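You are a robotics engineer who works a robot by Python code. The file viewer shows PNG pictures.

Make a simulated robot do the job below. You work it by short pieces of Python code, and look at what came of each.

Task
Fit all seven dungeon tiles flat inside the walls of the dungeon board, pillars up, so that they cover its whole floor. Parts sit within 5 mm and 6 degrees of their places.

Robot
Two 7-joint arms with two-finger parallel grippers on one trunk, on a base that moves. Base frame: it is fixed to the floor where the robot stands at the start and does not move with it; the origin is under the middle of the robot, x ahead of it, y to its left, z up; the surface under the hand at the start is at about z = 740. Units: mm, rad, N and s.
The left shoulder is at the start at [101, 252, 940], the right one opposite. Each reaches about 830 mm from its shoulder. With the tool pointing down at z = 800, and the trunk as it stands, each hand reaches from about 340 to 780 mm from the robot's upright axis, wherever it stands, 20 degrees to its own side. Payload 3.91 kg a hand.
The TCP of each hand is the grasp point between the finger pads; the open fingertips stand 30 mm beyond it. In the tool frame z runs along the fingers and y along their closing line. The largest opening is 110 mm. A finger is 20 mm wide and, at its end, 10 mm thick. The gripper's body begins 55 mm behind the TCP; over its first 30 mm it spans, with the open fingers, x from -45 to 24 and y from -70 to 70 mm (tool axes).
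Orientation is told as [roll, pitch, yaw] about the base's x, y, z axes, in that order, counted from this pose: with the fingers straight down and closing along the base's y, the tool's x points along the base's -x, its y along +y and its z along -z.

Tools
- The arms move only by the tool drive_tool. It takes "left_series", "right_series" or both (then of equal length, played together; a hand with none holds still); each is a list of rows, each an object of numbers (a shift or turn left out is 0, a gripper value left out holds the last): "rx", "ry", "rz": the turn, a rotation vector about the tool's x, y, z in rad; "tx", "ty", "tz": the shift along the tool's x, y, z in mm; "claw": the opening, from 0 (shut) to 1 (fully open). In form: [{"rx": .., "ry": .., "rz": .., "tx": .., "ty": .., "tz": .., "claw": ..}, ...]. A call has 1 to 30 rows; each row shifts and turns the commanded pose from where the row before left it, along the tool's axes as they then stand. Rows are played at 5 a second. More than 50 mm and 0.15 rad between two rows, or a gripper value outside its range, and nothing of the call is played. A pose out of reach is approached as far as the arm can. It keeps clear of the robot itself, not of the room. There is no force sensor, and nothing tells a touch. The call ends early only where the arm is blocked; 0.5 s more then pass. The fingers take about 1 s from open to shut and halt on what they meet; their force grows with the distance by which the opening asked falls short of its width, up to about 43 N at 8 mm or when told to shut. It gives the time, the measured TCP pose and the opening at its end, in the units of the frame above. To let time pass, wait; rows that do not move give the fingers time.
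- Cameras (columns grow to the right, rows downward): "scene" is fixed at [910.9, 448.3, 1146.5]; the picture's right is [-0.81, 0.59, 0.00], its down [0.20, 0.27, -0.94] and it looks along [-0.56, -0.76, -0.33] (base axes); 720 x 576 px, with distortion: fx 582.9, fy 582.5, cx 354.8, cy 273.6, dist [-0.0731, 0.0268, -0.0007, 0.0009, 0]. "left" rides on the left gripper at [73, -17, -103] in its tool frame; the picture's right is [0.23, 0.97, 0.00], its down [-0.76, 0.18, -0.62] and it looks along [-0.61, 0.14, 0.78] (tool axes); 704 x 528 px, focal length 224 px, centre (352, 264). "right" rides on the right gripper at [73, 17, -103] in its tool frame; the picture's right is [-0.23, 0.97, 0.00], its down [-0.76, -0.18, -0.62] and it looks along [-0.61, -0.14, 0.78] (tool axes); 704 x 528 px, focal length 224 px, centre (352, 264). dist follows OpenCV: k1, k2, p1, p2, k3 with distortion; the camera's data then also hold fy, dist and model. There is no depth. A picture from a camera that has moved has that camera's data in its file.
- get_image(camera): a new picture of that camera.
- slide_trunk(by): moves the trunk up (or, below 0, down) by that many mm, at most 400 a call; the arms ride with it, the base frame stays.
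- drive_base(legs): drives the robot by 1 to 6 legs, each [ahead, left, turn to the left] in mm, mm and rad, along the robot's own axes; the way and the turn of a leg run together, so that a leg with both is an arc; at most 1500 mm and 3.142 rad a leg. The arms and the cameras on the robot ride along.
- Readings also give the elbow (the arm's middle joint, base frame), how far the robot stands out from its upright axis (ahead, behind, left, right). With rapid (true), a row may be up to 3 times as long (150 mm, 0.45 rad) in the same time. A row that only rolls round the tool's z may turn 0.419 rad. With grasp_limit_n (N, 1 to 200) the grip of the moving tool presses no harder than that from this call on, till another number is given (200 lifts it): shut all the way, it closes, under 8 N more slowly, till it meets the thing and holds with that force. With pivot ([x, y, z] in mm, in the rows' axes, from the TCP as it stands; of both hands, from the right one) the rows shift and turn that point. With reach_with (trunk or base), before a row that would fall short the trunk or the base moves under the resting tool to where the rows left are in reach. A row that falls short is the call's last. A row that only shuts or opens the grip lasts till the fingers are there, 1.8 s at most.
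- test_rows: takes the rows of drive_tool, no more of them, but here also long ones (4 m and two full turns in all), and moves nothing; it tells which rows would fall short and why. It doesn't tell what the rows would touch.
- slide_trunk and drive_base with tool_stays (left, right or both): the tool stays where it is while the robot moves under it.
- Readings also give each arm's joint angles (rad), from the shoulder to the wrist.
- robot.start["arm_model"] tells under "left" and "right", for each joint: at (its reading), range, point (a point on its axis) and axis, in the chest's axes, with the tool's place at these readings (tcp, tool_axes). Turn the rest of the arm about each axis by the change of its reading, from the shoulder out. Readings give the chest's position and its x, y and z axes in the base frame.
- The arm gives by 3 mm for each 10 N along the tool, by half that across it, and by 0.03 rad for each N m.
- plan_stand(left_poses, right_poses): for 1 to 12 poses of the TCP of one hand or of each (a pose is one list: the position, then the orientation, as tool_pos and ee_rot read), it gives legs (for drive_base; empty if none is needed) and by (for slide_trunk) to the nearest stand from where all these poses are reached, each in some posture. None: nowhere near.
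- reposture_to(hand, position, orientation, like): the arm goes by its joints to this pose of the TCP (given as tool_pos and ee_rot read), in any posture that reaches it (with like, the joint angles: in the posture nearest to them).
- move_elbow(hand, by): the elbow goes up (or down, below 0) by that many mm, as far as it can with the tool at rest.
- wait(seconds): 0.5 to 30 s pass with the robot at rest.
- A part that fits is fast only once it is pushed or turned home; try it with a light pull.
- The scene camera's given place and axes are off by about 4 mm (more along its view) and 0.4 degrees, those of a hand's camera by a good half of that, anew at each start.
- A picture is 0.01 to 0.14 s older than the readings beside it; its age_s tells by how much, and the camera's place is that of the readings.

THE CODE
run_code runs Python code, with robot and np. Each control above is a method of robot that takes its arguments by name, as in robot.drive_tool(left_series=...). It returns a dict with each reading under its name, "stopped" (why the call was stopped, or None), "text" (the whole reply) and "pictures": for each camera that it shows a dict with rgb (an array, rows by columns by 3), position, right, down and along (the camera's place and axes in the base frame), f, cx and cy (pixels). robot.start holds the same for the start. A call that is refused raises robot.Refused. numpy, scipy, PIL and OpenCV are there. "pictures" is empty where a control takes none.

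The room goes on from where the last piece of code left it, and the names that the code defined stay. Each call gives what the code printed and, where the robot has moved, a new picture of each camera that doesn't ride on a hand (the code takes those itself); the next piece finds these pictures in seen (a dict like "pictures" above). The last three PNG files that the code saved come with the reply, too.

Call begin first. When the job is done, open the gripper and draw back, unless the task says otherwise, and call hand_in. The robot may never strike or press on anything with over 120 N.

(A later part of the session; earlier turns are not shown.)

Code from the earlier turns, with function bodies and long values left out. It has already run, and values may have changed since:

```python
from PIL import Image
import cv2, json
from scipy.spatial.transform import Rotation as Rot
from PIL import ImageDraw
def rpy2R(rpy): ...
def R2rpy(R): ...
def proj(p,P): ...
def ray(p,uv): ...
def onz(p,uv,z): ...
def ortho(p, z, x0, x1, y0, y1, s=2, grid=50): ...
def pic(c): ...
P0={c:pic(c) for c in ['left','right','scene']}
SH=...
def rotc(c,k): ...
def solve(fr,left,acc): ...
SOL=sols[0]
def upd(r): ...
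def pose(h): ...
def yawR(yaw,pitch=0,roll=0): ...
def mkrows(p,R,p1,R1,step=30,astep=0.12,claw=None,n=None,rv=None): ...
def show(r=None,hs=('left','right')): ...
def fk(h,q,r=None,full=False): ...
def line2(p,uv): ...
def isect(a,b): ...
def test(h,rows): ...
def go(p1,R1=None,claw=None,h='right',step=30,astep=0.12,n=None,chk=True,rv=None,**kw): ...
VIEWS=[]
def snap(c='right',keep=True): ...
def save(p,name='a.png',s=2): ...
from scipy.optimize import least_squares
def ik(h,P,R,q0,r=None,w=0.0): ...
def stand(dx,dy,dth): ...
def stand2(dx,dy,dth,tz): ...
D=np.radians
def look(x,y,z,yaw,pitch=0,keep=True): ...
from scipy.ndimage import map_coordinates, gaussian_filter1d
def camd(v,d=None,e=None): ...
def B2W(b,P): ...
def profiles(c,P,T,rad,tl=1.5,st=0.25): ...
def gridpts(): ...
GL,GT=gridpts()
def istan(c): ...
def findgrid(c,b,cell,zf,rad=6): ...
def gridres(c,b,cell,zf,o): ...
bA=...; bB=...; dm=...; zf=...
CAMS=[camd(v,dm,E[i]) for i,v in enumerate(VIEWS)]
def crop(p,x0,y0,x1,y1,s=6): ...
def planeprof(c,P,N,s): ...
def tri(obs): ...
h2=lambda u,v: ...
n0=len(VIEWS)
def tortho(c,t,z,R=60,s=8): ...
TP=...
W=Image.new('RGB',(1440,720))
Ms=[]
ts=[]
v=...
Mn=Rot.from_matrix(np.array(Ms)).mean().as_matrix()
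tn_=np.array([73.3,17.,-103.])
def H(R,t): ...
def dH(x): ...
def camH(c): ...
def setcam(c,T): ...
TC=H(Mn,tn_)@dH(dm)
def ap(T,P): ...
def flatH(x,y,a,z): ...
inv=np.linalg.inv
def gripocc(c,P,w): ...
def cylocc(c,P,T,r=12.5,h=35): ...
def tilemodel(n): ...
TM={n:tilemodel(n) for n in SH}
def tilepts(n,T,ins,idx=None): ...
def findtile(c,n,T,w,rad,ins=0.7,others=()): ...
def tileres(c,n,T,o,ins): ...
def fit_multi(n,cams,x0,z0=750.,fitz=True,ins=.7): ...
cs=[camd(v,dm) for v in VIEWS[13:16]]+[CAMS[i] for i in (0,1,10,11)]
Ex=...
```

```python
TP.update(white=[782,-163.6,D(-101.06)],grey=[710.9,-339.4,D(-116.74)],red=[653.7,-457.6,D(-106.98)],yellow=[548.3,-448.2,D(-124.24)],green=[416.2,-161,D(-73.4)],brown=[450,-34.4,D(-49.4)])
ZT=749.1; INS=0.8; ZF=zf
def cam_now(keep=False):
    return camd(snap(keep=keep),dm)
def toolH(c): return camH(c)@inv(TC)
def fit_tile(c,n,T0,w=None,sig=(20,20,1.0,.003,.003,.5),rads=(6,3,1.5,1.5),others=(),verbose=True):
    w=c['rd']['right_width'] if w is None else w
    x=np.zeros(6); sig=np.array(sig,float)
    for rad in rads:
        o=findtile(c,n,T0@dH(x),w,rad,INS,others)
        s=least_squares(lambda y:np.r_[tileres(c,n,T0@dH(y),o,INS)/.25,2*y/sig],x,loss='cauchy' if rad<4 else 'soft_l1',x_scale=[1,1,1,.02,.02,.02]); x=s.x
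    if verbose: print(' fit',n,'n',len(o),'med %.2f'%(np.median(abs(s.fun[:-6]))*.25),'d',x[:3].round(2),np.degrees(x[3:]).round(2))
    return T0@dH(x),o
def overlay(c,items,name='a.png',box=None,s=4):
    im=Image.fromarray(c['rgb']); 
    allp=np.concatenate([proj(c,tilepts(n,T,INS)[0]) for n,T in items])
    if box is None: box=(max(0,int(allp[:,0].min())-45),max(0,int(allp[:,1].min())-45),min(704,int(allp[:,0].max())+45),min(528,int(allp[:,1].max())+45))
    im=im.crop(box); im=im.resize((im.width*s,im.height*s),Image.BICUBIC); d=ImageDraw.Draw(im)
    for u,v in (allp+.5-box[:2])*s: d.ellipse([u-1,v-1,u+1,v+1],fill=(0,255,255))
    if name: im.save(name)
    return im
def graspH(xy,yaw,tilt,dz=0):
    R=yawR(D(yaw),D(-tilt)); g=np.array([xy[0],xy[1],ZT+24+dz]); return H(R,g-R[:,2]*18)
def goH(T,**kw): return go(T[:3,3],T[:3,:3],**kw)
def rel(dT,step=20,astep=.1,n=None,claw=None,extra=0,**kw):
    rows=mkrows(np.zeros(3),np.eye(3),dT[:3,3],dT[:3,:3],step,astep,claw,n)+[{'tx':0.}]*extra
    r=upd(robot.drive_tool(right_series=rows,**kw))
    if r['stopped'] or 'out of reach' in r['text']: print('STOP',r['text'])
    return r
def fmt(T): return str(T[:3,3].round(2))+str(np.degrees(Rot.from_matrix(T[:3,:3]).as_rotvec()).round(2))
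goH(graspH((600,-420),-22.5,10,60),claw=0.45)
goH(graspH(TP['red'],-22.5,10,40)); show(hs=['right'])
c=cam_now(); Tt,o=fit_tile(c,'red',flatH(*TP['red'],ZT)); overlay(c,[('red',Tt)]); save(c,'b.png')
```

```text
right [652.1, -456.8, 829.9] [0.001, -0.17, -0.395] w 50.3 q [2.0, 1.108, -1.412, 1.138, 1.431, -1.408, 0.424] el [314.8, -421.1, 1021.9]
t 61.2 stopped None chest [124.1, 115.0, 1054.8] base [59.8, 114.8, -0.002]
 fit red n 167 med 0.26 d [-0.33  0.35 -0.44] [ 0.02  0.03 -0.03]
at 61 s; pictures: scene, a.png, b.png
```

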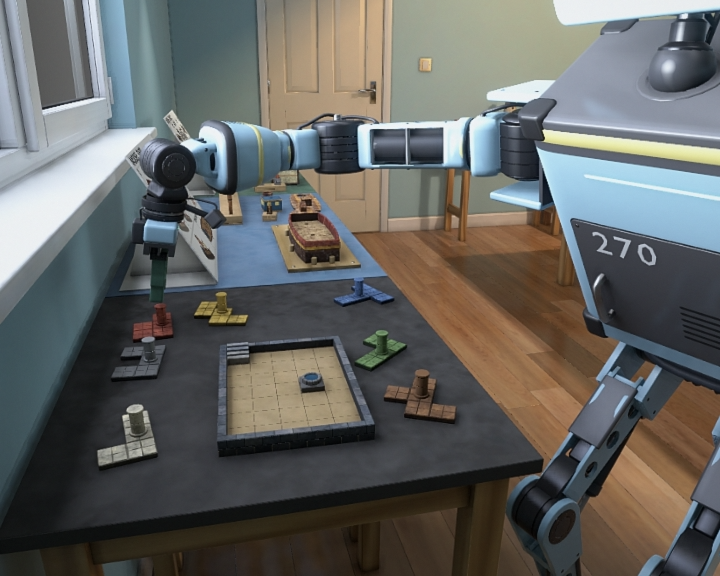

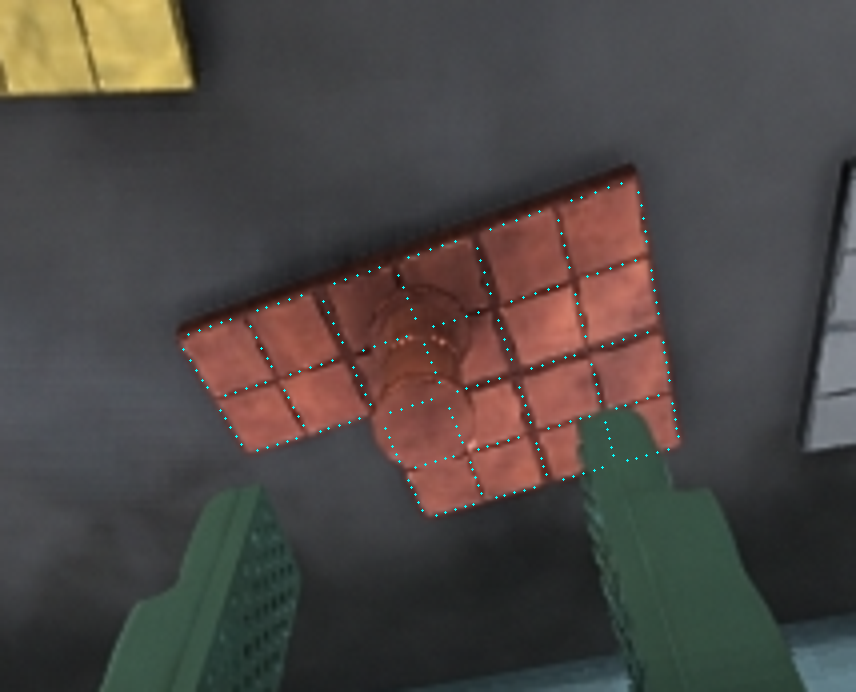

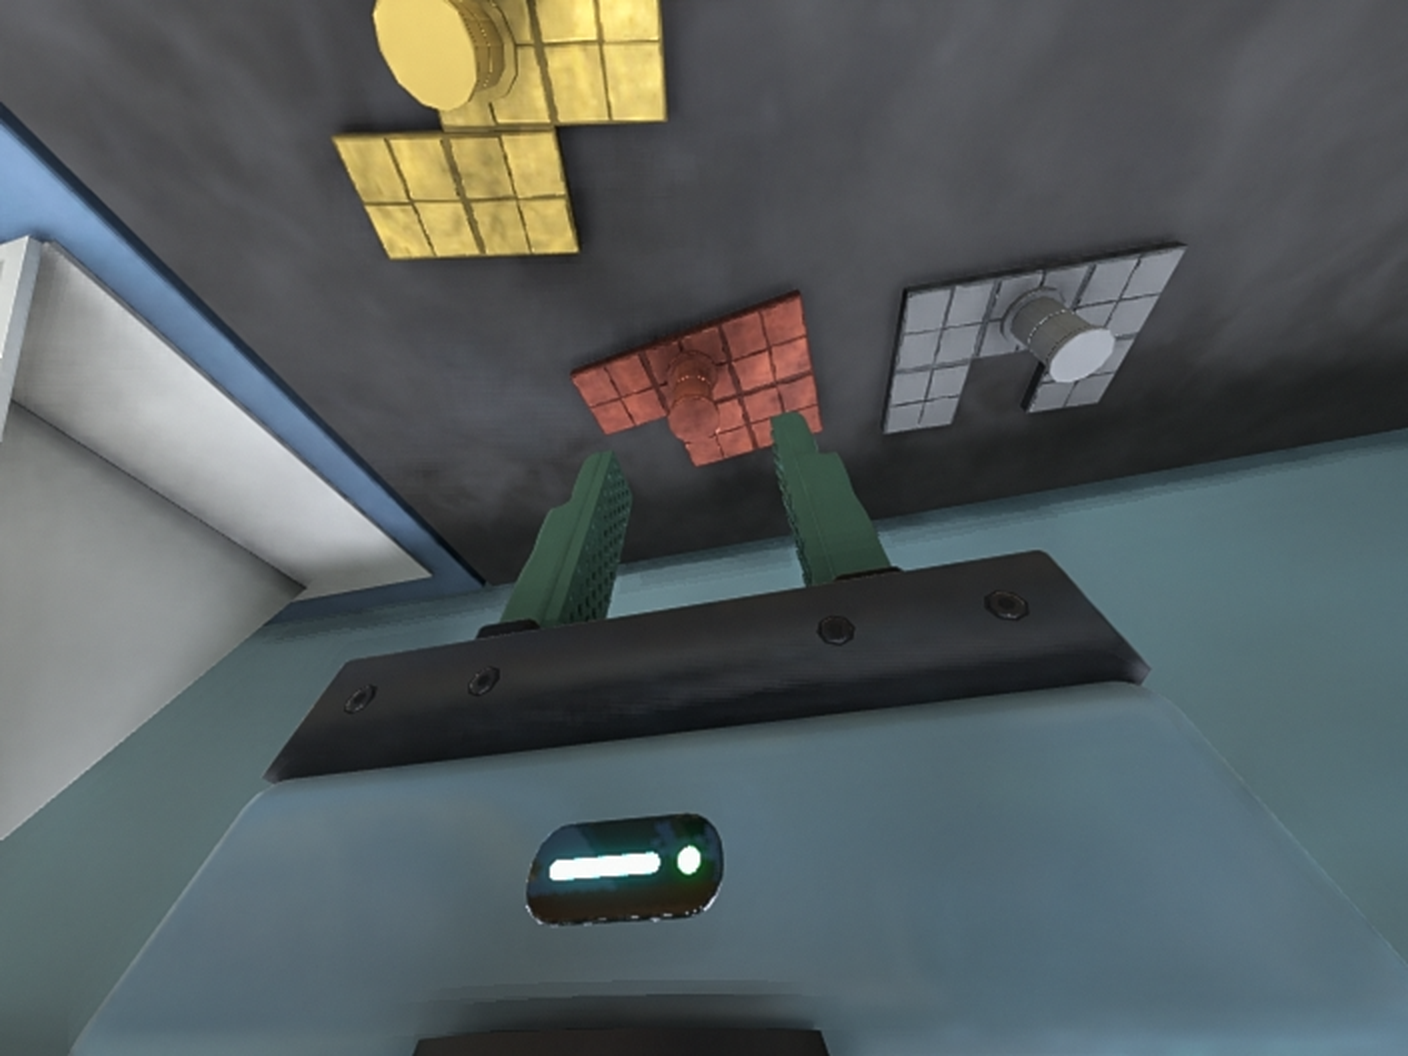

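```python
def servo_grasp(n,yaw,tilt,dz=0,Tt=None):
    c=cam_now(); Tt,o=fit_tile(c,n,flatH(*TP[n],ZT))
    G=graspH(Tt[:2,3],yaw,tilt,dz+Tt[2,3]-ZT)
    d=inv(toolH(c))@G; print(' move',fmt(d)); return d,c,Tt
d,c,Tt=servo_grasp('red',-22.5,10)
# straight down in the base frame
rel(d,step=15); show(hs=['right'])
d,c,Tt=servo_grasp('red',-22.5,10)
def tortho2(c,T,R=56,s=10,marks=True):
    a=(np.arange(2*R*s)+.5)/s-R
    Uu,Vv=np.meshgrid(a,-a)
    uv=proj(c,ap(T,np.stack([Uu,Vv,np.zeros_like(Uu)],-1))).astype(np.float32)
    im=Image.fromarray(cv2.remap(c['rgb'],uv[...,0],uv[...,1],cv2.INTER_CUBIC)); d=ImageDraw.Draw(im)
    for x in range(-48,49,16):
        for y in range(-48,49,16):
            u,v=(x+R)*s,(R-y)*s; d.line([u-8,v,u+8,v],fill=(0,255,255)); d.line([u,v-8,u,v+8],fill=(0,255,255))
    return im
tortho2(c,Tt).save('a.png')
```

```text
fit red n 166 med 0.26 d [-0.31  0.37 -0.51] [0.02 0.03 0.02]
 move [ 6.91  0.03 38.2 ][ 0.03 -0.29 -0.06]
right [650.5, -456.6, 791.9] [-0.002, -0.171, -0.394] w 50.3 q [1.96, 1.1, -1.471, 1.121, 1.452, -1.311, 0.426] el [314.3, -419.0, 1014.9]
t 62.1 stopped None chest [122.6, 115.9, 1054.5] base [59.8, 114.8, -0.002]
 fit red n 98 med 0.12 d [ 0.04 -0.07 -0.01] [ 0.09 -0.01  0.05]
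 move [0.45 0.83 0.91][-0.13 -0.21 -0.04]
at 62 s; pictures: scene, a.png
```

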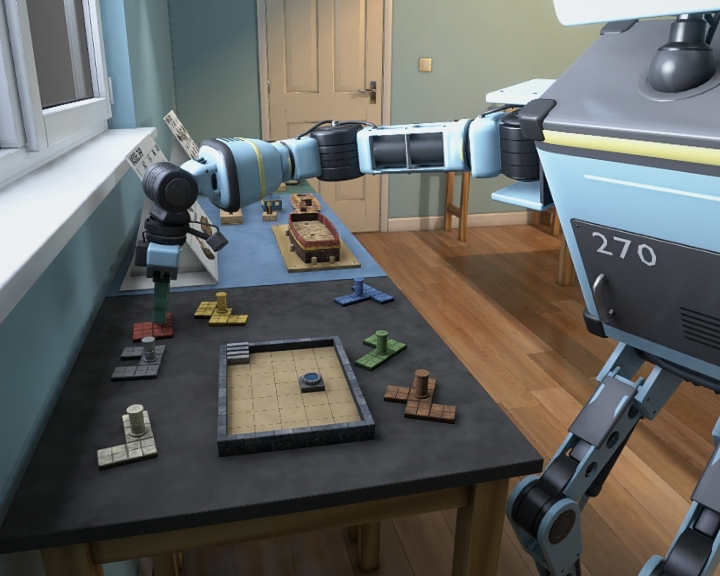

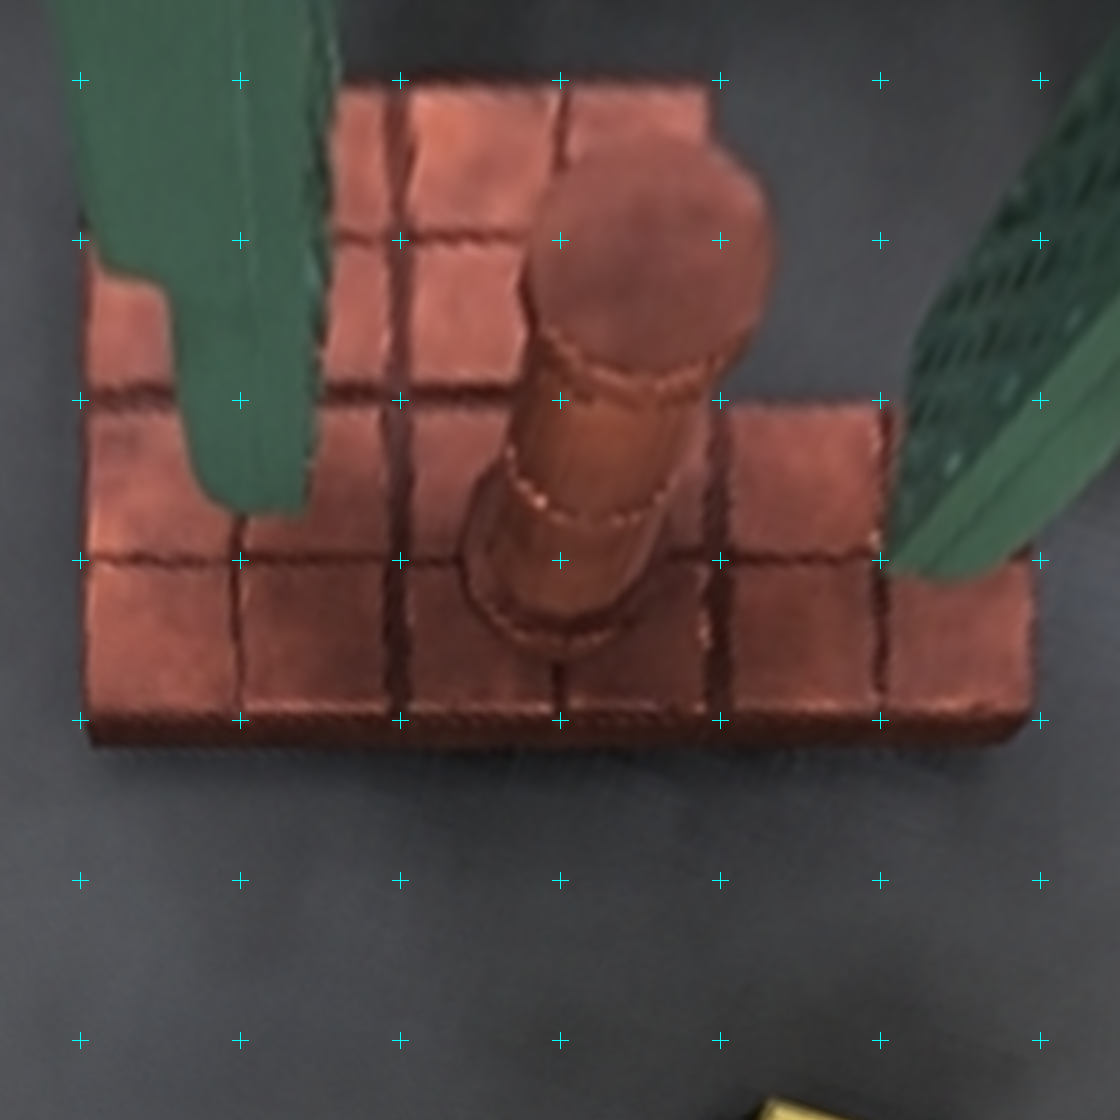

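```python
def irls(f,x,sig,xp=None,it=8,sc=.25):
    x=np.array(x,float); sig=np.array(sig,float); xp=np.zeros(len(x)) if xp is None else xp
    for k in range(it):
        r=f(x); J=np.stack([(f(x+1e-4*e)-r)/1e-4 for e in np.eye(len(x))],1)
        s=max(sc,1.5*np.median(abs(r))) if len(r) else sc
        w=1/(1+(r/s)**2)/ (1.5*s)**2
        A=J.T@(J*w[:,None])+np.diag(1/sig**2)
        x=x-np.linalg.solve(A,J.T@(w*r)+(x-xp)/sig**2)
    return x,f(x),np.sqrt(np.diag(inv(A)))
def fit_tile(c,n,T0,w=None,sig=(20,20,1.0,.003,.003,.5),rads=(5,3,2,1.5),others=(),verbose=True):
    w=c['rd']['right_width'] if w is None else w
    x=np.zeros(6)
    for rad in rads:
        o=findtile(c,n,T0@dH(x),w,rad,INS,others)
        x,r,sd=irls(lambda y:tileres(c,n,T0@dH(y),o,INS),x,sig)
    if verbose: print(' fit',n,'n',len(o),'med %.2f'%(np.median(abs(r))),'d',x[:3].round(2),np.degrees(x[3:]).round(2),'sd',sd[:3].round(2),np.degrees(sd[3:]).round(2))
    return T0@dH(x),o
d,c,Tt=servo_grasp('red',-22.5,10)
rel(d,extra=1)
d,c,Tt=servo_grasp('red',-22.5,10)
print('tile in tool before',fmt(inv(toolH(c))@Tt))
r=upd(robot.drive_tool(right_series=[{'claw':0.0},{'claw':0.0}],grasp_limit_n=20)); show(hs=['right'])
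c1=cam_now(); Tt,o=fit_tile(c1,'red',Tt); G=inv(toolH(c1))@Tt; print('tile in tool',fmt(G)); overlay(c1,[('red',Tt)],s=5)
```

```text
fit red n 98 med 0.14 d [ 0.02 -0.02 -0.09] [ 0.1  -0.01  0.05] sd [0.05 0.15 0.22] [0.14 0.16 0.12]
 move [0.42 0.86 0.99][-0.13 -0.21 -0.04]
 fit red n 99 med 0.18 d [-0.67 -0.47 -0.68] [ 0.05 -0.02 -0.01] sd [0.06 0.15 0.22] [0.13 0.15 0.13]
 move [ 0.32 -0.04 -0.08][-0.07  0.25  0.47]
tile in tool before [ 4.66  0.05 41.53][ 116.22 -126.93  -10.23]
right [650.4, -456.1, 790.1] [-0.003, -0.181, -0.384] w 17.9 q [1.955, 1.107, -1.471, 1.138, 1.445, -1.302, 0.428] el [311.2, -419.9, 1011.2]
t 64.9 stopped None chest [122.5, 116.1, 1054.5] base [59.8, 114.8, -0.002]
 fit red n 107 med 0.24 d [0.75 0.76 1.15] [ 0.07 -0.06 -0.07] sd [0.07 0.17 0.22] [0.15 0.15 0.14]
tile in tool [ 3.87  0.05 41.73][ 116.28 -126.85  -10.32]
at 65 s; pictures: scene, a.png
```

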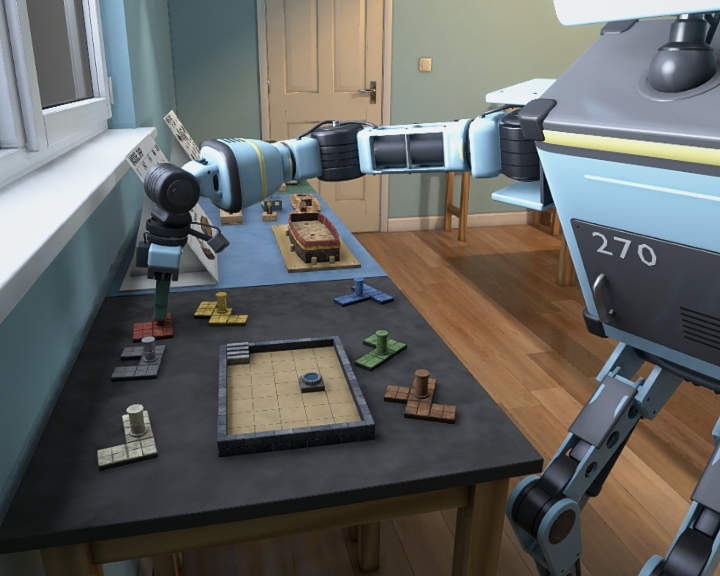

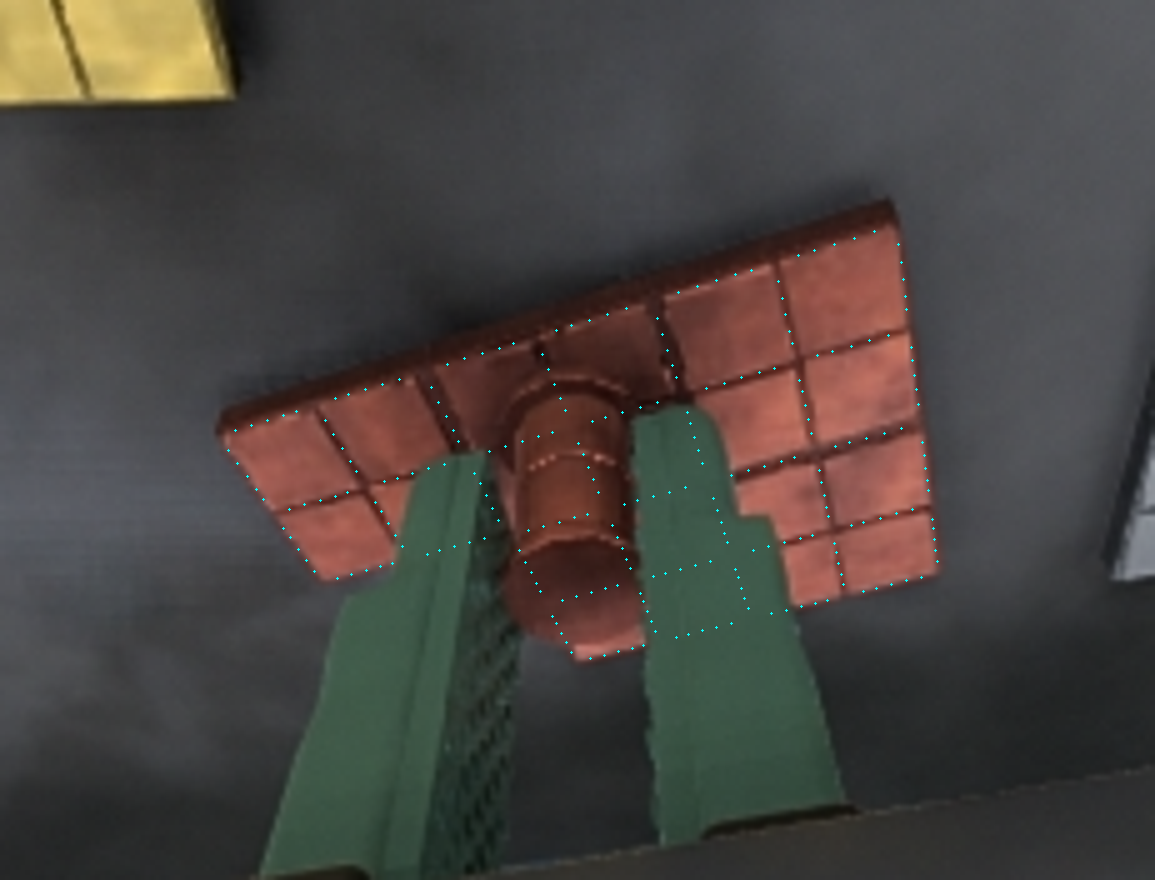

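```python
def wmove(dp,**kw):
    p,R=pose('right'); return rel(H(np.eye(3),R.T@np.array(dp,float)),**kw)
wmove([-3,1,25],step=13); wmove([-25,10,40],step=20)
c2=cam_now(); T0=toolH(c2)@G
Tt,o=fit_tile(c2,'red',T0,sig=(5,5,3,.05,.05,.2)); G2=inv(toolH(c2))@Tt; print('tile in tool',fmt(G2)); print('tile world',fmt(Tt)); 
overlay(c2,[('red',Tt)],s=5); tortho2(c2,Tt).save('b.png'); show(hs=['right'])
r_=tileres(c2,'red',Tt,o,INS); m=TM['red'][o[:,0].astype(int)]
import collections
dd=collections.defaultdict(list)
for mm,rr in zip(m,r_): dd[(int(mm[4]),'x' if mm[2] else 'y',int(mm[2]+mm[3]),mm[0] if mm[2] else mm[1])].append(rr)
for k in sorted(dd): print(k,np.round(dd[k],2))
```

```text
fit red n 108 med 0.19 d [ 0.12 -0.1   0.23] [0.18 0.4  0.4 ] sd [0.08 0.15 0.19] [0.29 0.29 0.16]
tile in tool [ 3.92 -0.08 41.49][ 115.77 -127.1    -9.66]
tile world [ 625.29 -444.46  813.7 ][   0.37   -0.02 -106.73]
right [622.0, -442.7, 855.7] [-0.004, -0.18, -0.386] w 17.9 q [2.04, 1.216, -1.414, 1.347, 1.429, -1.456, 0.513] el [281.9, -438.4, 1033.1]
t 66.7 stopped None chest [122.4, 116.1, 1054.5] base [59.7, 114.8, -0.002]
(0, 'x', 1, np.float64(-32.0)) [0.67 0.25 0.62 0.92 0.84 0.54 0.37 0.36 0.23 0.11]
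(0, 'x', 1, np.float64(32.0)) [-0.32 -0.11 -0.08 -0.11 -0.02]
(0, 'y', 1, np.float64(0.0)) [-0.49 -0.47 -0.43  0.09 -0.05 -0.09 -0.06  0.04 -0.04 -0.16 -0.23 -0.34 -0.31]
(0, 'y', 1, np.float64(32.0)) [-0.03 -0.03 -0.   -0.16 -0.26]
(1, 'x', 1, np.float64(-16.0)) [ 0.64  0.63 -0.47  0.77]
(1, 'x', 1, np.float64(16.0)) [-0.2  -0.25 -0.51]
(1, 'y', 1, np.float64(16.0)) [-0.69 -0.81 -0.7  -0.56 -0.41]
(2, 'x', -1, np.float64(-48.0)) [ 0.09 -0.05 -0.08 -0.04  0.09 -0.11 -0.12  0.08  0.02 -0.09  0.35  0.45  0.32  0.32  0.24  0.18  0.01  0.08  0.14  0.13]
(2, 'x', 1, np.float64(48.0)) [ 0.09  0.29  0.17  0.07 -0.07  0.01  0.08  0.1 ]
(2, 'y', -1, np.float64(-16.0)) [-0.09 -0.24 -0.23 -0.36 -0.36  0.13  0.16  0.34 -0.   -0.25 -0.01  0.81  0.1   0.14  0.04 -0.12 -0.08 -0.19 -0.25 -0.34 -0.06 -0.1   0.52 -0.21 -0.21 -0.14
 -0.21 -0.14  0.19  0.14]
(2, 'y', 1, np.float64(48.0)) [0.2  0.19 0.22 0.22 0.25]
at 67 s; pictures: scene, a.png, b.png
```

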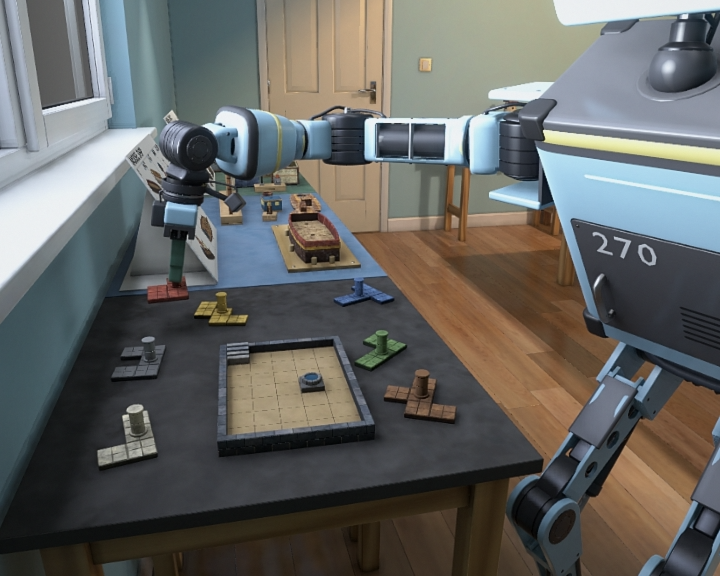

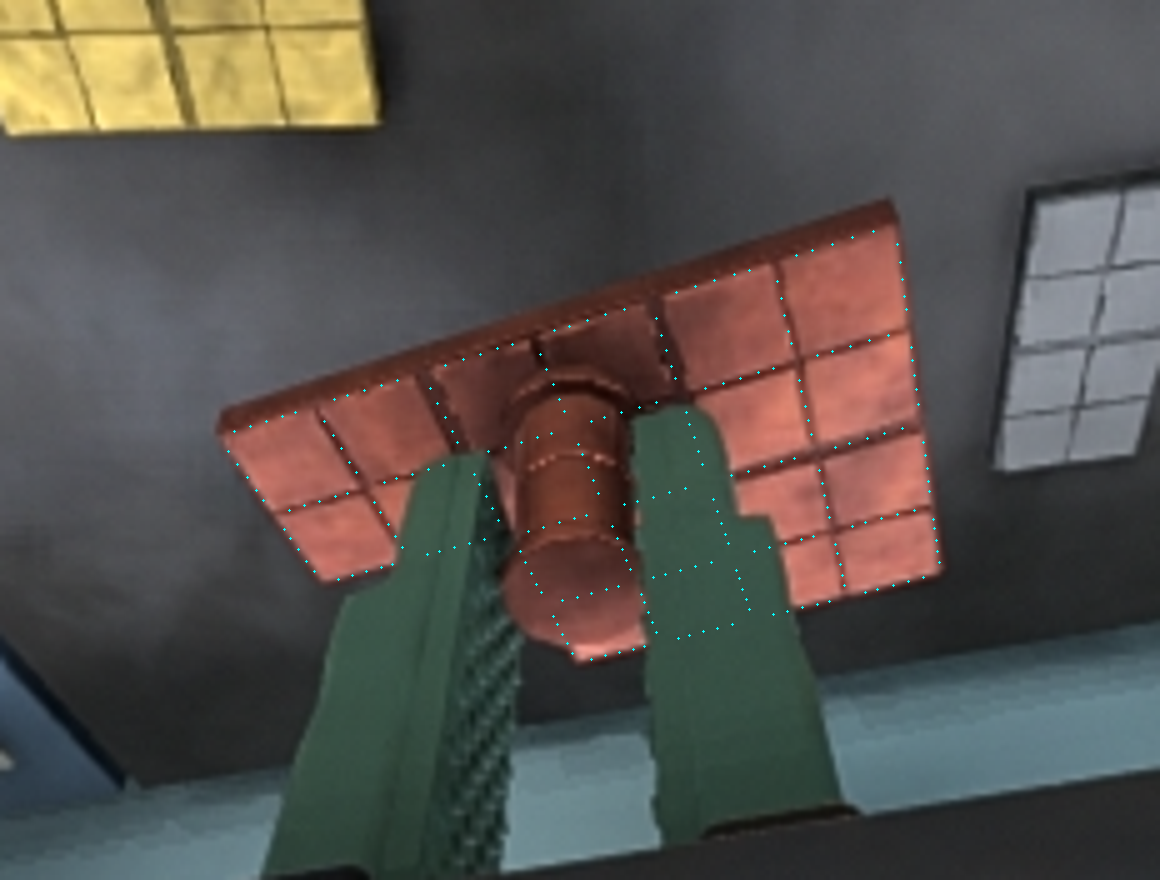

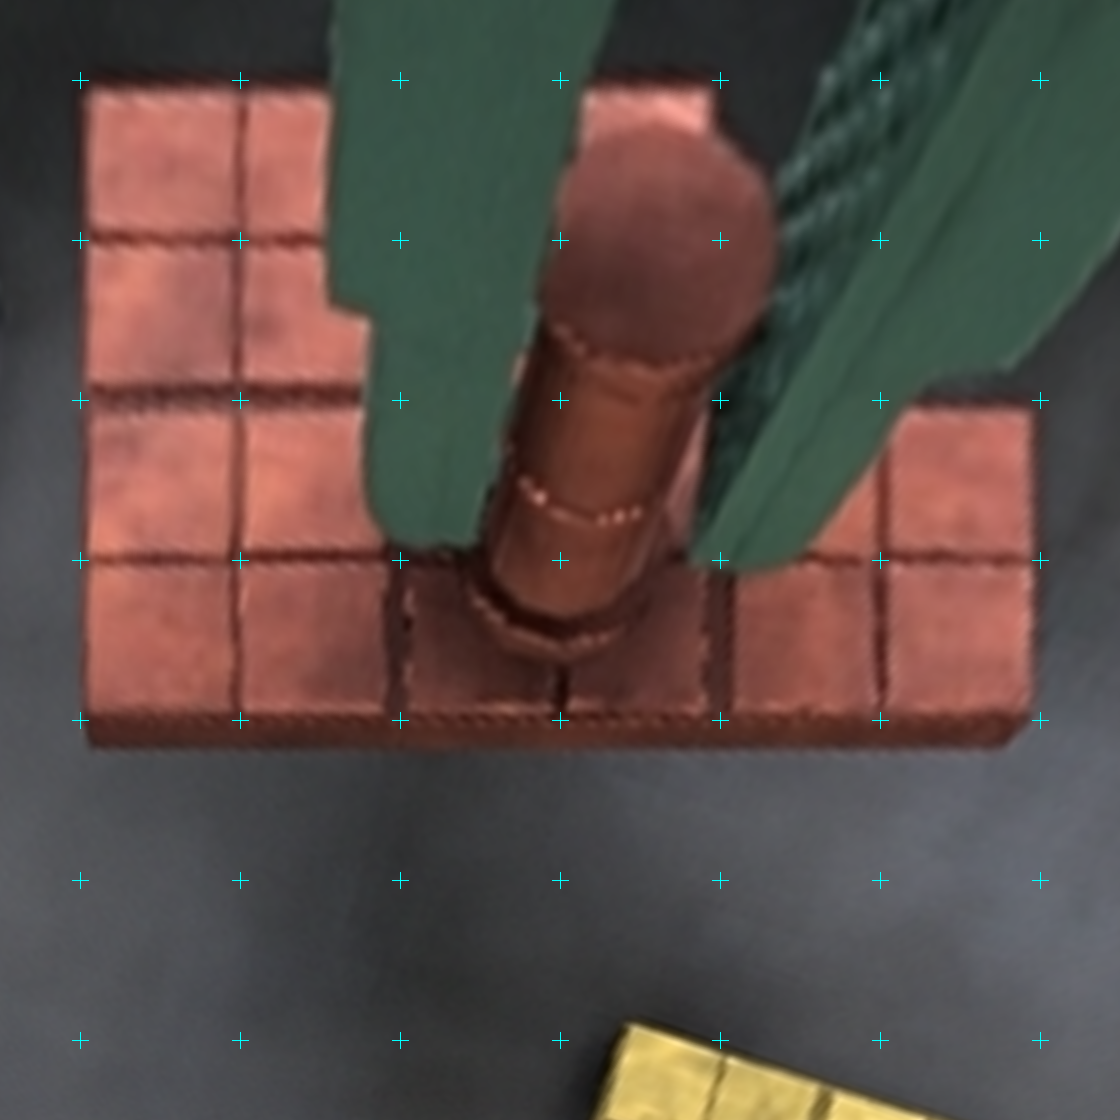

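```python
def wallmodel():
    out=[]
    for nrm_,half,L in (((1,0),112,80),((-1,0),112,80),((0,1),80,112),((0,-1),80,112)):
        n_=np.array(nrm_,float); t=np.array([-n_[1],n_[0]])
        for a in np.arange(-L+3,L-2,3.):
            p=n_*half+t*a
            for kind in (0,1):
                if p[0]>70 and p[1]>38: continue
                out.append((*p,*n_,kind))
    return np.array(out)
WM=wallmodel()
def wallpts(Tb,wp,idx=None):
    m=WM if idx is None else WM[idx]
    off=np.where(m[:,4]==0,wp[0],wp[1])
    return ap(Tb,np.c_[m[:,:2]+m[:,2:4]*off[:,None],np.full(len(m),wp[2])]),np.c_[m[:,2:4],np.zeros(len(m))]@Tb[:3,:3].T
def slabocc(c,P,n,T,mar=2.5):
    Q=ap(inv(T),P); o=ap(inv(T),c['position']); occ=np.zeros(len(P),bool)
    for z in (0,-4,-8):
        f=(z-o[2])/(Q[:,2]-o[2]); X=o+(Q-o)*f[:,None]
        for i,j in SH[n]: occ|=(f<1.0)&(abs(X[:,0]-32*i)<16+mar)&(abs(X[:,1]-32*j)<16+mar)
    return occ
def findwall(c,Tb,wp,w,rad,tiles=()):
    P,N=wallpts(Tb,wp); Tn=np.cross(Tb[:3,2],N)
    uv,nn,s,pr,ok=profiles(c,P,Tn,rad+2.5,tl=1.2)
    sg=np.sign(((proj(c,P+N*.5)-uv)*nn).sum(1))*np.where(WM[:,4]==0,-1,1)   # away from the wall's top
    for dd in (-3,3): ok&=~gripocc(c,P+N*dd,w)
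    for n,T in tiles: ok&=~cylocc(c,P,T,14)&~slabocc(c,P,n,T)
    d=c['position']-P; face=(d*N).sum(1)/d[:,2]*np.where(WM[:,4]==0,-1,1)   # >0: the side face is seen
    g=pr.mean(2); out=[]
    for i in np.where(ok)[0]:
        if WM[i,4]==0 and face[i]<0.2: continue
        if WM[i,4]==1 and -0.03<face[i]<0.12: continue
        gi=g[i] if sg[i]>0 else g[i,::-1]; nv=nn[i]*sg[i]
        dg=-np.gradient(gaussian_filter1d(gi,1.5))/0.25
        k=np.argmax(np.where(abs(s)<=rad,dg,-1e9))
        if dg[k]<0.10*gi[max(k-6,0)] or abs(s[k])>=rad: continue
        dd=np.clip(dg[k-4:k+5]-0.5*dg[k],0,None); e=dd@s[k-4:k+5]/dd.sum()
        out.append((i,*(uv[i]+nv*e),*nv))
    return np.array(out).reshape(-1,5)
def wallres(c,Tb,wp,o):
    P,_=wallpts(Tb,wp,o[:,0].astype(int)); return ((proj(c,P)-o[:,1:3])*o[:,3:5]).sum(1)
TbA=flatH(*bA,zf); TbB=flatH(*bB,zf)
wp=np.array([0.6,10.5,12.])
for rad in (3,2,1.5):
    ob=[findwall(c,TbA if i<6 else TbB,wp,110,rad) for i,c in enumerate(CAMS)]
    wp,r_,sd=irls(lambda y:np.concatenate([wallres(c,TbA if i<6 else TbB,y,ob[i]) for i,c in enumerate(CAMS)]),wp,[5,5,5],wp)
    print(wp,sd,np.median(abs(r_)),[len(o) for o in ob])
for i,c in enumerate(CAMS):
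    r_=wallres(c,TbA if i<6 else TbB,wp,ob[i]); m=WM[ob[i][:,0].astype(int)]
    print(i,[(int(k),int(a),int(b),round(float(np.median(r_[sel])),2)) for k in (0,1) for a,b in ((1,0),(-1,0),(0,1),(0,-1)) if (sel:=(m[:,4]==k)&(m[:,2]==a)&(m[:,3]==b)).sum()>8])
```

```text
[ 0.55732212 10.40541791 12.74493895] [0.02003828 0.01824426 0.03624594] 0.08736540925334593 [249, 313, 239, 304, 257, 240, 212, 322, 341, 240, 94, 202]
[ 0.55690758 10.4063925  12.74469891] [0.01996662 0.0181484  0.03608538] 0.08798106233334954 [249, 314, 238, 303, 255, 240, 213, 322, 341, 241, 94, 202]
[ 0.55695828 10.40646805 12.74456239] [0.01996836 0.01815142 0.03608916] 0.0879546589142221 [249, 314, 238, 303, 255, 240, 213, 322, 341, 241, 94, 202]
0 [(0, 1, 0, -0.09), (0, -1, 0, -0.04), (0, 0, 1, -0.01), (1, 1, 0, 0.14), (1, -1, 0, -0.0), (1, 0, 1, -0.05)]
1 [(0, 1, 0, 0.03), (0, -1, 0, 0.02), (0, 0, 1, 0.03), (1, 1, 0, -0.03), (1, -1, 0, 0.14), (1, 0, 1, -0.0), (1, 0, -1, -0.39)]
2 [(0, -1, 0, -0.01), (0, 0, 1, 0.04), (1, -1, 0, -0.09), (1, 0, 1, -0.03), (1, 0, -1, -0.04)]
3 [(0, 1, 0, 0.01), (0, -1, 0, 0.12), (0, 0, 1, 0.06), (1, 1, 0, 0.02), (1, -1, 0, 0.01), (1, 0, 1, -0.05), (1, 0, -1, -0.55)]
4 [(0, 1, 0, -0.04), (0, 0, 1, 0.08), (0, 0, -1, 0.07), (1, 1, 0, 0.02), (1, 0, 1, 0.07), (1, 0, -1, 0.01)]
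5 [(0, 1, 0, -0.14), (0, -1, 0, -0.1), (0, 0, -1, -0.09), (1, 1, 0, 0.09), (1, -1, 0, 0.13), (1, 0, -1, 0.08)]
6 [(0, 1, 0, 0.12), (0, -1, 0, 0.13), (0, 0, 1, 0.07), (1, 1, 0, 0.07), (1, -1, 0, -0.03), (1, 0, 1, 0.13)]
7 [(0, 1, 0, -0.09), (0, -1, 0, -0.11), (0, 0, 1, -0.03), (0, 0, -1, 0.03), (1, 1, 0, 0.09), (1, -1, 0, 0.03), (1, 0, 1, 0.02), (1, 0, -1, 0.11)]
8 [(0, 1, 0, -0.09), (0, -1, 0, -0.06), (0, 0, -1, -0.04), (1, 1, 0, 0.17), (1, -1, 0, -0.06), (1, 0, 1, -0.0), (1, 0, -1, -0.08)]
9 [(0, -1, 0, -0.06), (0, 0, -1, 0.01), (1, -1, 0, -0.09), (1, 0, 1, -0.04), (1, 0, -1, -0.08)]
10 [(0, -1, 0, 0.07), (1, 1, 0, -0.17), (1, -1, 0, -0.09), (1, 0, 1, -0.06)]
11 [(0, 1, 0, -0.13), (0, 0, -1, -0.01), (1, 1, 0, 0.04), (1, 0, 1, -0.01), (1, 0, -1, 0.03)]
at 67 s; pictures: none, as the robot has not moved
```

```python
TH=8.0
PLACED={}   # name -> pose in board frame
def gridfind(c,Tb,w,rad,tiles=()):
    P=ap(Tb,np.c_[GL*32.,np.zeros(len(GL))]); T=GT@Tb[:3,:3].T
    uv,n,s,pr,ok=profiles(c,P,T,rad+2.5)
    ok&=istan(pr[:,0])&istan(pr[:,-1])&~gripocc(c,P,w)
    for nm,Tt in tiles: ok&=~cylocc(c,P,Tt,14)&~slabocc(c,P,nm,Tt,3.5)
    g=pr.mean(2); out=[]
    for i in np.where(ok)[0]:
        base=np.linspace(g[i,:3].mean(),g[i,-3:].mean(),len(s)); d=(base-g[i])/base
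        k=np.argmax(np.where(abs(s)<=rad,d,-1))
        if d[k]<0.10 or d[k]>0.75: continue
        ww=np.clip(d-0.35*d[k],0,None)*(abs(s-s[k])<=1.75)
        if (d[abs(s-s[k])>2.2]>0.5*d[k]).any(): continue
        out.append((i,*(uv[i]+n[i]*(ww@s)/ww.sum()),*n[i]))
    return np.array(out).reshape(-1,5)
def gridres2(c,Tb,o):
    i=o[:,0].astype(int); P=ap(Tb,np.c_[GL[i]*32.,np.zeros(len(i))])
    return ((proj(c,P)-o[:,1:3])*o[:,3:5]).sum(1)
def fit_board(c,T0,held=None,rads=(5,3,1.5,1.5),sig=(5,5,1.,.002,.002,.05),verbose=True,usetiles=True):
    w=c['rd']['right_width']; x=np.zeros(6)
    for rad in rads:
        Tb=T0@dH(x); tiles=[(n,Tb@T) for n,T in PLACED.items()]+([held] if held else [])
        og=gridfind(c,Tb,w,rad,tiles); ow=findwall(c,Tb,wp,w,rad,tiles); ot={}
        if usetiles and rad<=3:
            for n,T in PLACED.items():
                o=findtile(c,n,Tb@T,w,min(rad,1.5),INS,[t for m,t in tiles if m!=n])
                if held and len(o): o=o[~slabocc(c,tilepts(n,Tb@T,INS,o[:,0].astype(int))[0],*held)]
                ot[n]=o
        def f(y):
            Tb=T0@dH(y); return np.concatenate([gridres2(c,Tb,og),wallres(c,Tb,wp,ow)]+[0.4*tileres(c,n,Tb@PLACED[n],o,INS) for n,o in ot.items()])
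        x,r,sd=irls(f,x,sig,sc=.12,it=6)
    if verbose: print(' board n',len(og),len(ow),[len(o) for o in ot.values()],'med %.2f'%np.median(abs(r)),'d',x[:3].round(2),np.degrees(x[3:]).round(2),'sd',sd[:3].round(2),np.degrees(sd[3:]).round(2))
    return T0@dH(x)
BIAS={n:(0,0) for n in SH}
def target(n,dz=0):
    (i,j),k=SOL[n]; return flatH((i-3)*32+BIAS[n][0],(j-2)*32+BIAS[n][1],k*np.pi/2,TH+dz)
def drawboard(c,Tb,im,box,s):
    d=ImageDraw.Draw(im)
    for P in (wallpts(Tb,wp)[0],ap(Tb,np.c_[GL*32.,np.zeros(len(GL))])):
        for u,v in (proj(c,P)+.5-box[:2])*s: d.ellipse([u-1,v-1,u+1,v+1],fill=(255,0,255))
TB=TbB.copy(); G=G2
Tg=TB@target('red',50)@inv(G)
goH(Tg); show(hs=['right'])
c=cam_now(); Tt,o=fit_tile(c,'red',toolH(c)@G,sig=(1,1,.5,.005,.005,.02),rads=(2,1.5)); Tb=fit_board(c,TB,('red',Tt))
print('tile in target',fmt(inv(Tb@target('red'))@Tt))
box=np.array([120,0,600,330]); im=overlay(c,[('red',Tt)],None,tuple(box),3); drawboard(c,Tb,im,box,3); im.save('a.png')
```

```text
right [551.4, -63.4, 850.3] [-0.003, -0.177, -0.521] w 17.9 q [2.046, 0.714, -1.471, 2.011, 1.34, -1.677, 1.798] el [407.1, -333.4, 1020.5]
t 69.8 stopped None chest [123.6, 115.5, 1056.7] base [59.8, 114.9, -0.002]
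 fit red n 100 med 0.38 d [ 0.19  0.65 -0.32] [-0.1  -0.21 -0.27] sd [0.12 0.24 0.32] [0.25 0.25 0.22]
 board n 86 203 [] med 0.10 d [ 0.02  1.03 -0.81] [-0.11  0.02 -0.09] sd [0.03 0.05 0.07] [0.04 0.04 0.02]
tile in target [ 1.35  1.3  50.01][ 0.02  0.16 -0.32]
at 70 s; pictures: scene, a.png
```

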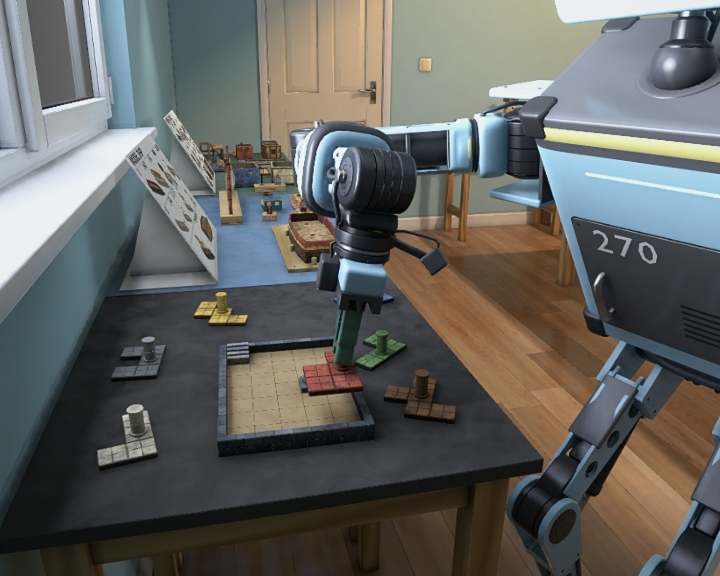

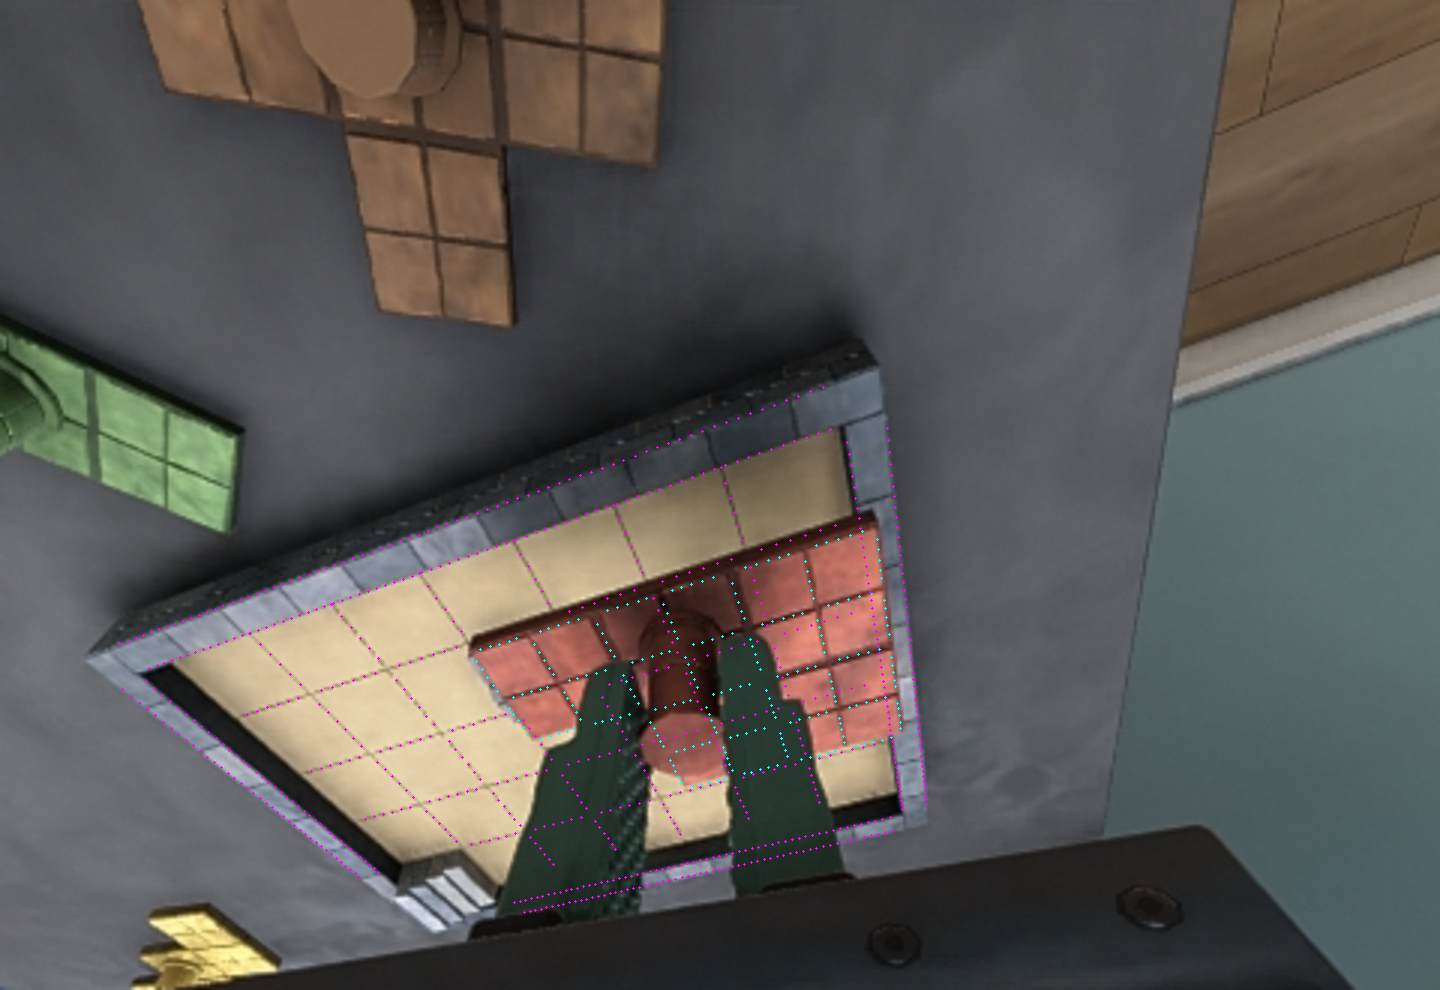

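```python
from scipy.ndimage import gaussian_filter
def slip(cref,cnew,n,G):
    """in-plane change of the held tile between two pictures, from its texture"""
    a=np.arange(-48,48,.6); X,Y=np.meshgrid(a,a); Q=np.stack([X.ravel(),Y.ravel(),0*X.ravel()],1)
    cs=set(SH[n]); ins=np.ones(len(Q),bool)
    for dx in(-2.8,2.8):
        for dy in(-2.8,2.8): ins&=np.array([(int(round((x+dx)/32)),int(round((y+dy)/32))) in cs for x,y,_ in Q])
    Q=Q[ins]; Tr=toolH(cref)@G; Tn=toolH(cnew)@G; P=ap(Tr,Q); ok=~cylocc(cref,P,Tr,14)
    for dd in ([2,0,0],[-2,0,0],[0,2,0],[0,-2,0]): ok&=~gripocc(cref,P+dd,cref['rd']['right_width'])
    Q=Q[ok]
    def prep(c):
        g=np.log(c['rgb'].astype(float).mean(2)+10); return gaussian_filter(g,.7)-gaussian_filter(g,1.6)
    A,B=prep(cref),prep(cnew)
    uv=proj(cref,ap(Tr,Q)); va=map_coordinates(A,[uv[:,1],uv[:,0]],order=1); va/=va.std()
    def f(y):
        uv=proj(cnew,ap(Tn@flatH(y[0],y[1],y[2],0),Q)); vb=map_coordinates(B,[uv[:,1],uv[:,0]],order=1); return vb/vb.std()-va
    s=least_squares(f,np.zeros(3),x_scale=[1,1,.02],diff_step=None,loss='soft_l1',f_scale=.5)
    print(' slip',s.x[:2].round(2),'deg %.2f'%np.degrees(s.x[2]),'rms %.2f'%s.fun.std(),len(Q))
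    return G@flatH(s.x[0],s.x[1],s.x[2],0)
slip(c2,c1,'red',G2); Gn=slip(c2,c,'red',G2)
tortho2(c,toolH(c)@Gn).save('a.png')
```

```text
slip [-0.01 -0.01] deg 0.01 rms 0.25 4191
 slip [0.07 0.09] deg 0.04 rms 0.42 4191
at 70 s; pictures: a.png
```

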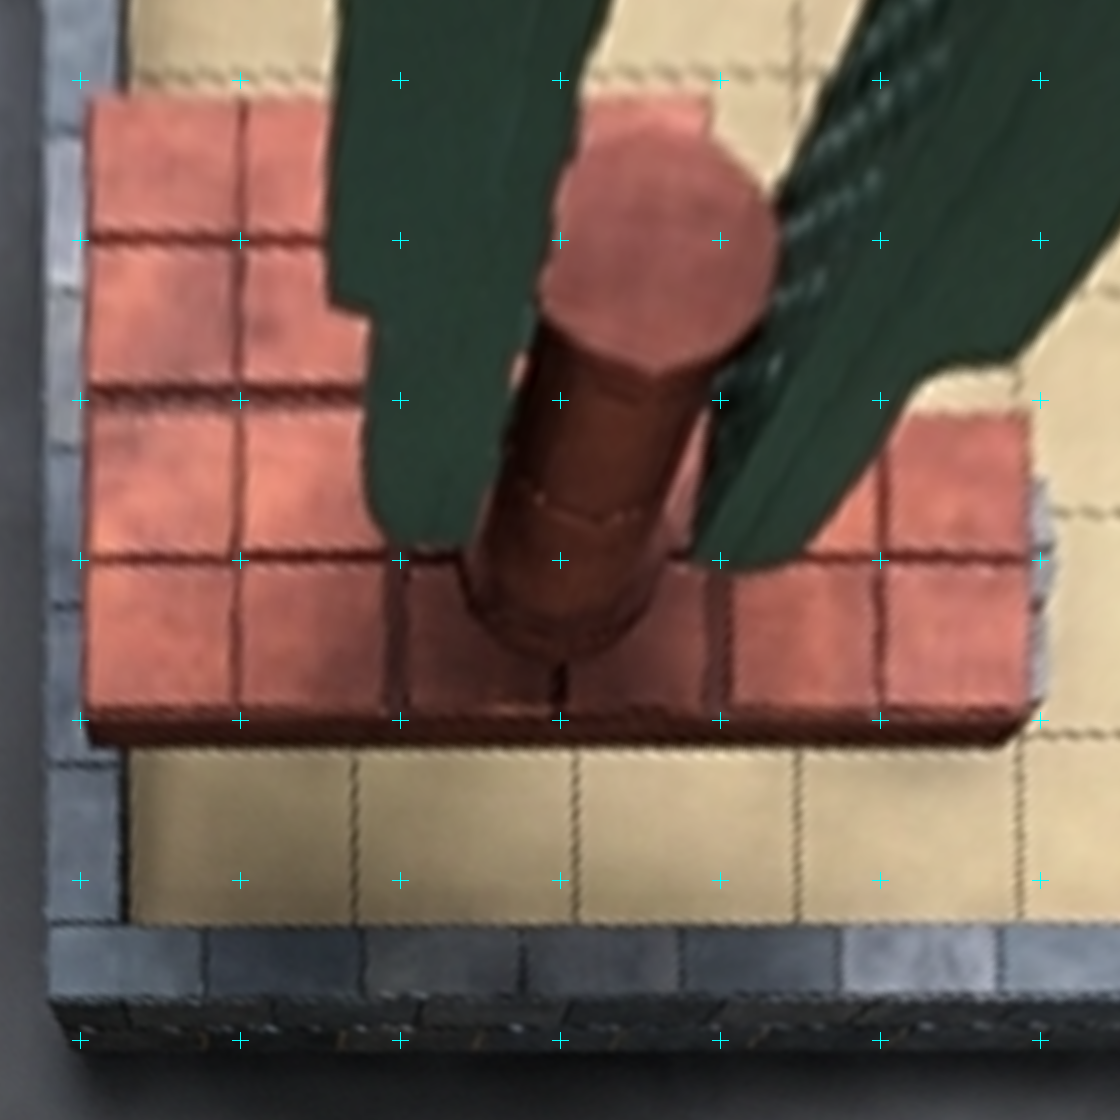

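```python
HELD={'n':'red','G':G2,'ref':c2}
def measure(verbose=False,doslip=True):
    n=HELD['n']; c=cam_now()
    Gn=HELD['G']
    if doslip: Gn=slip(HELD['ref'],c,n,HELD['G'])
    Tt=toolH(c)@Gn
    Tb=fit_board(c,TB,(n,Tt),verbose=verbose)
    e=inv(Tb@target(n))@Tt
    eb=(inv(Tb)@Tt)[:3,3]-target(n)[:3,3]
    print('  err(board axes)',eb.round(2),'rot',np.degrees(Rot.from_matrix(e[:3,:3]).as_rotvec()).round(2),'tool z',c['rd']['right_tool_pos'][2])
    return c,Tb,Tt,Gn
def correct(m,dz,gain=1.0,step=8,extra=1):
    c,Tb,Tt,Gn=m
    d=inv(toolH(c))@Tb@target(HELD['n'],dz)@inv(Gn)
    return rel(d,step=step,extra=extra)
m=measure(True); correct(m,20)
for k in range(3):
    m=measure(True); correct(m,20)
m=measure(True)
```

```text
slip [0.07 0.09] deg 0.04 rms 0.42 4191
 board n 89 202 [] med 0.10 d [ 0.02  1.05 -0.82] [-0.11  0.02 -0.09] sd [0.03 0.04 0.07] [0.04 0.04 0.02]
  err(board axes) [ 1.23  0.71 50.34] rot [ 0.13  0.36 -0.01] tool z 850.3
 slip [0.07 0.07] deg 0.06 rms 0.42 4191
 board n 74 177 [] med 0.12 d [-1.21  2.72 -0.58] [-0.06 -0.11 -0.08] sd [0.04 0.06 0.07] [0.05 0.05 0.03]
  err(board axes) [ 0.81  0.52 20.66] rot [ 0.07 -0.06  0.11] tool z 821.8
 slip [0.07 0.07] deg 0.07 rms 0.42 4191
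 board n 71 168 [] med 0.13 d [-0.8   0.28 -0.38] [-0.21 -0.07 -0.24] sd [0.04 0.06 0.08] [0.05 0.05 0.03]
  err(board axes) [ 0.68 -0.48 19.39] rot [ 0.09 -0.02  0.14] tool z 819.5
 slip [0.08 0.07] deg 0.06 rms 0.42 4191
 board n 68 173 [] med 0.13 d [-1.25  0.41 -0.42] [-0.12 -0.04 -0.13] sd [0.04 0.06 0.08] [0.05 0.05 0.03]
  err(board axes) [-0.11  0.63 20.17] rot [ 0.04 -0.    0.11] tool z 819.7
 slip [0.08 0.06] deg 0.07 rms 0.42 4191
 board n 70 168 [] med 0.11 d [-1.45  1.08 -0.48] [-0.18 -0.12 -0.07] sd [0.04 0.05 0.07] [0.05 0.05 0.03]
  err(board axes) [-0.56 -0.38 20.13] rot [-0.41  0.08 -0.31] tool z 819.7
at 73 s; pictures: scene
```

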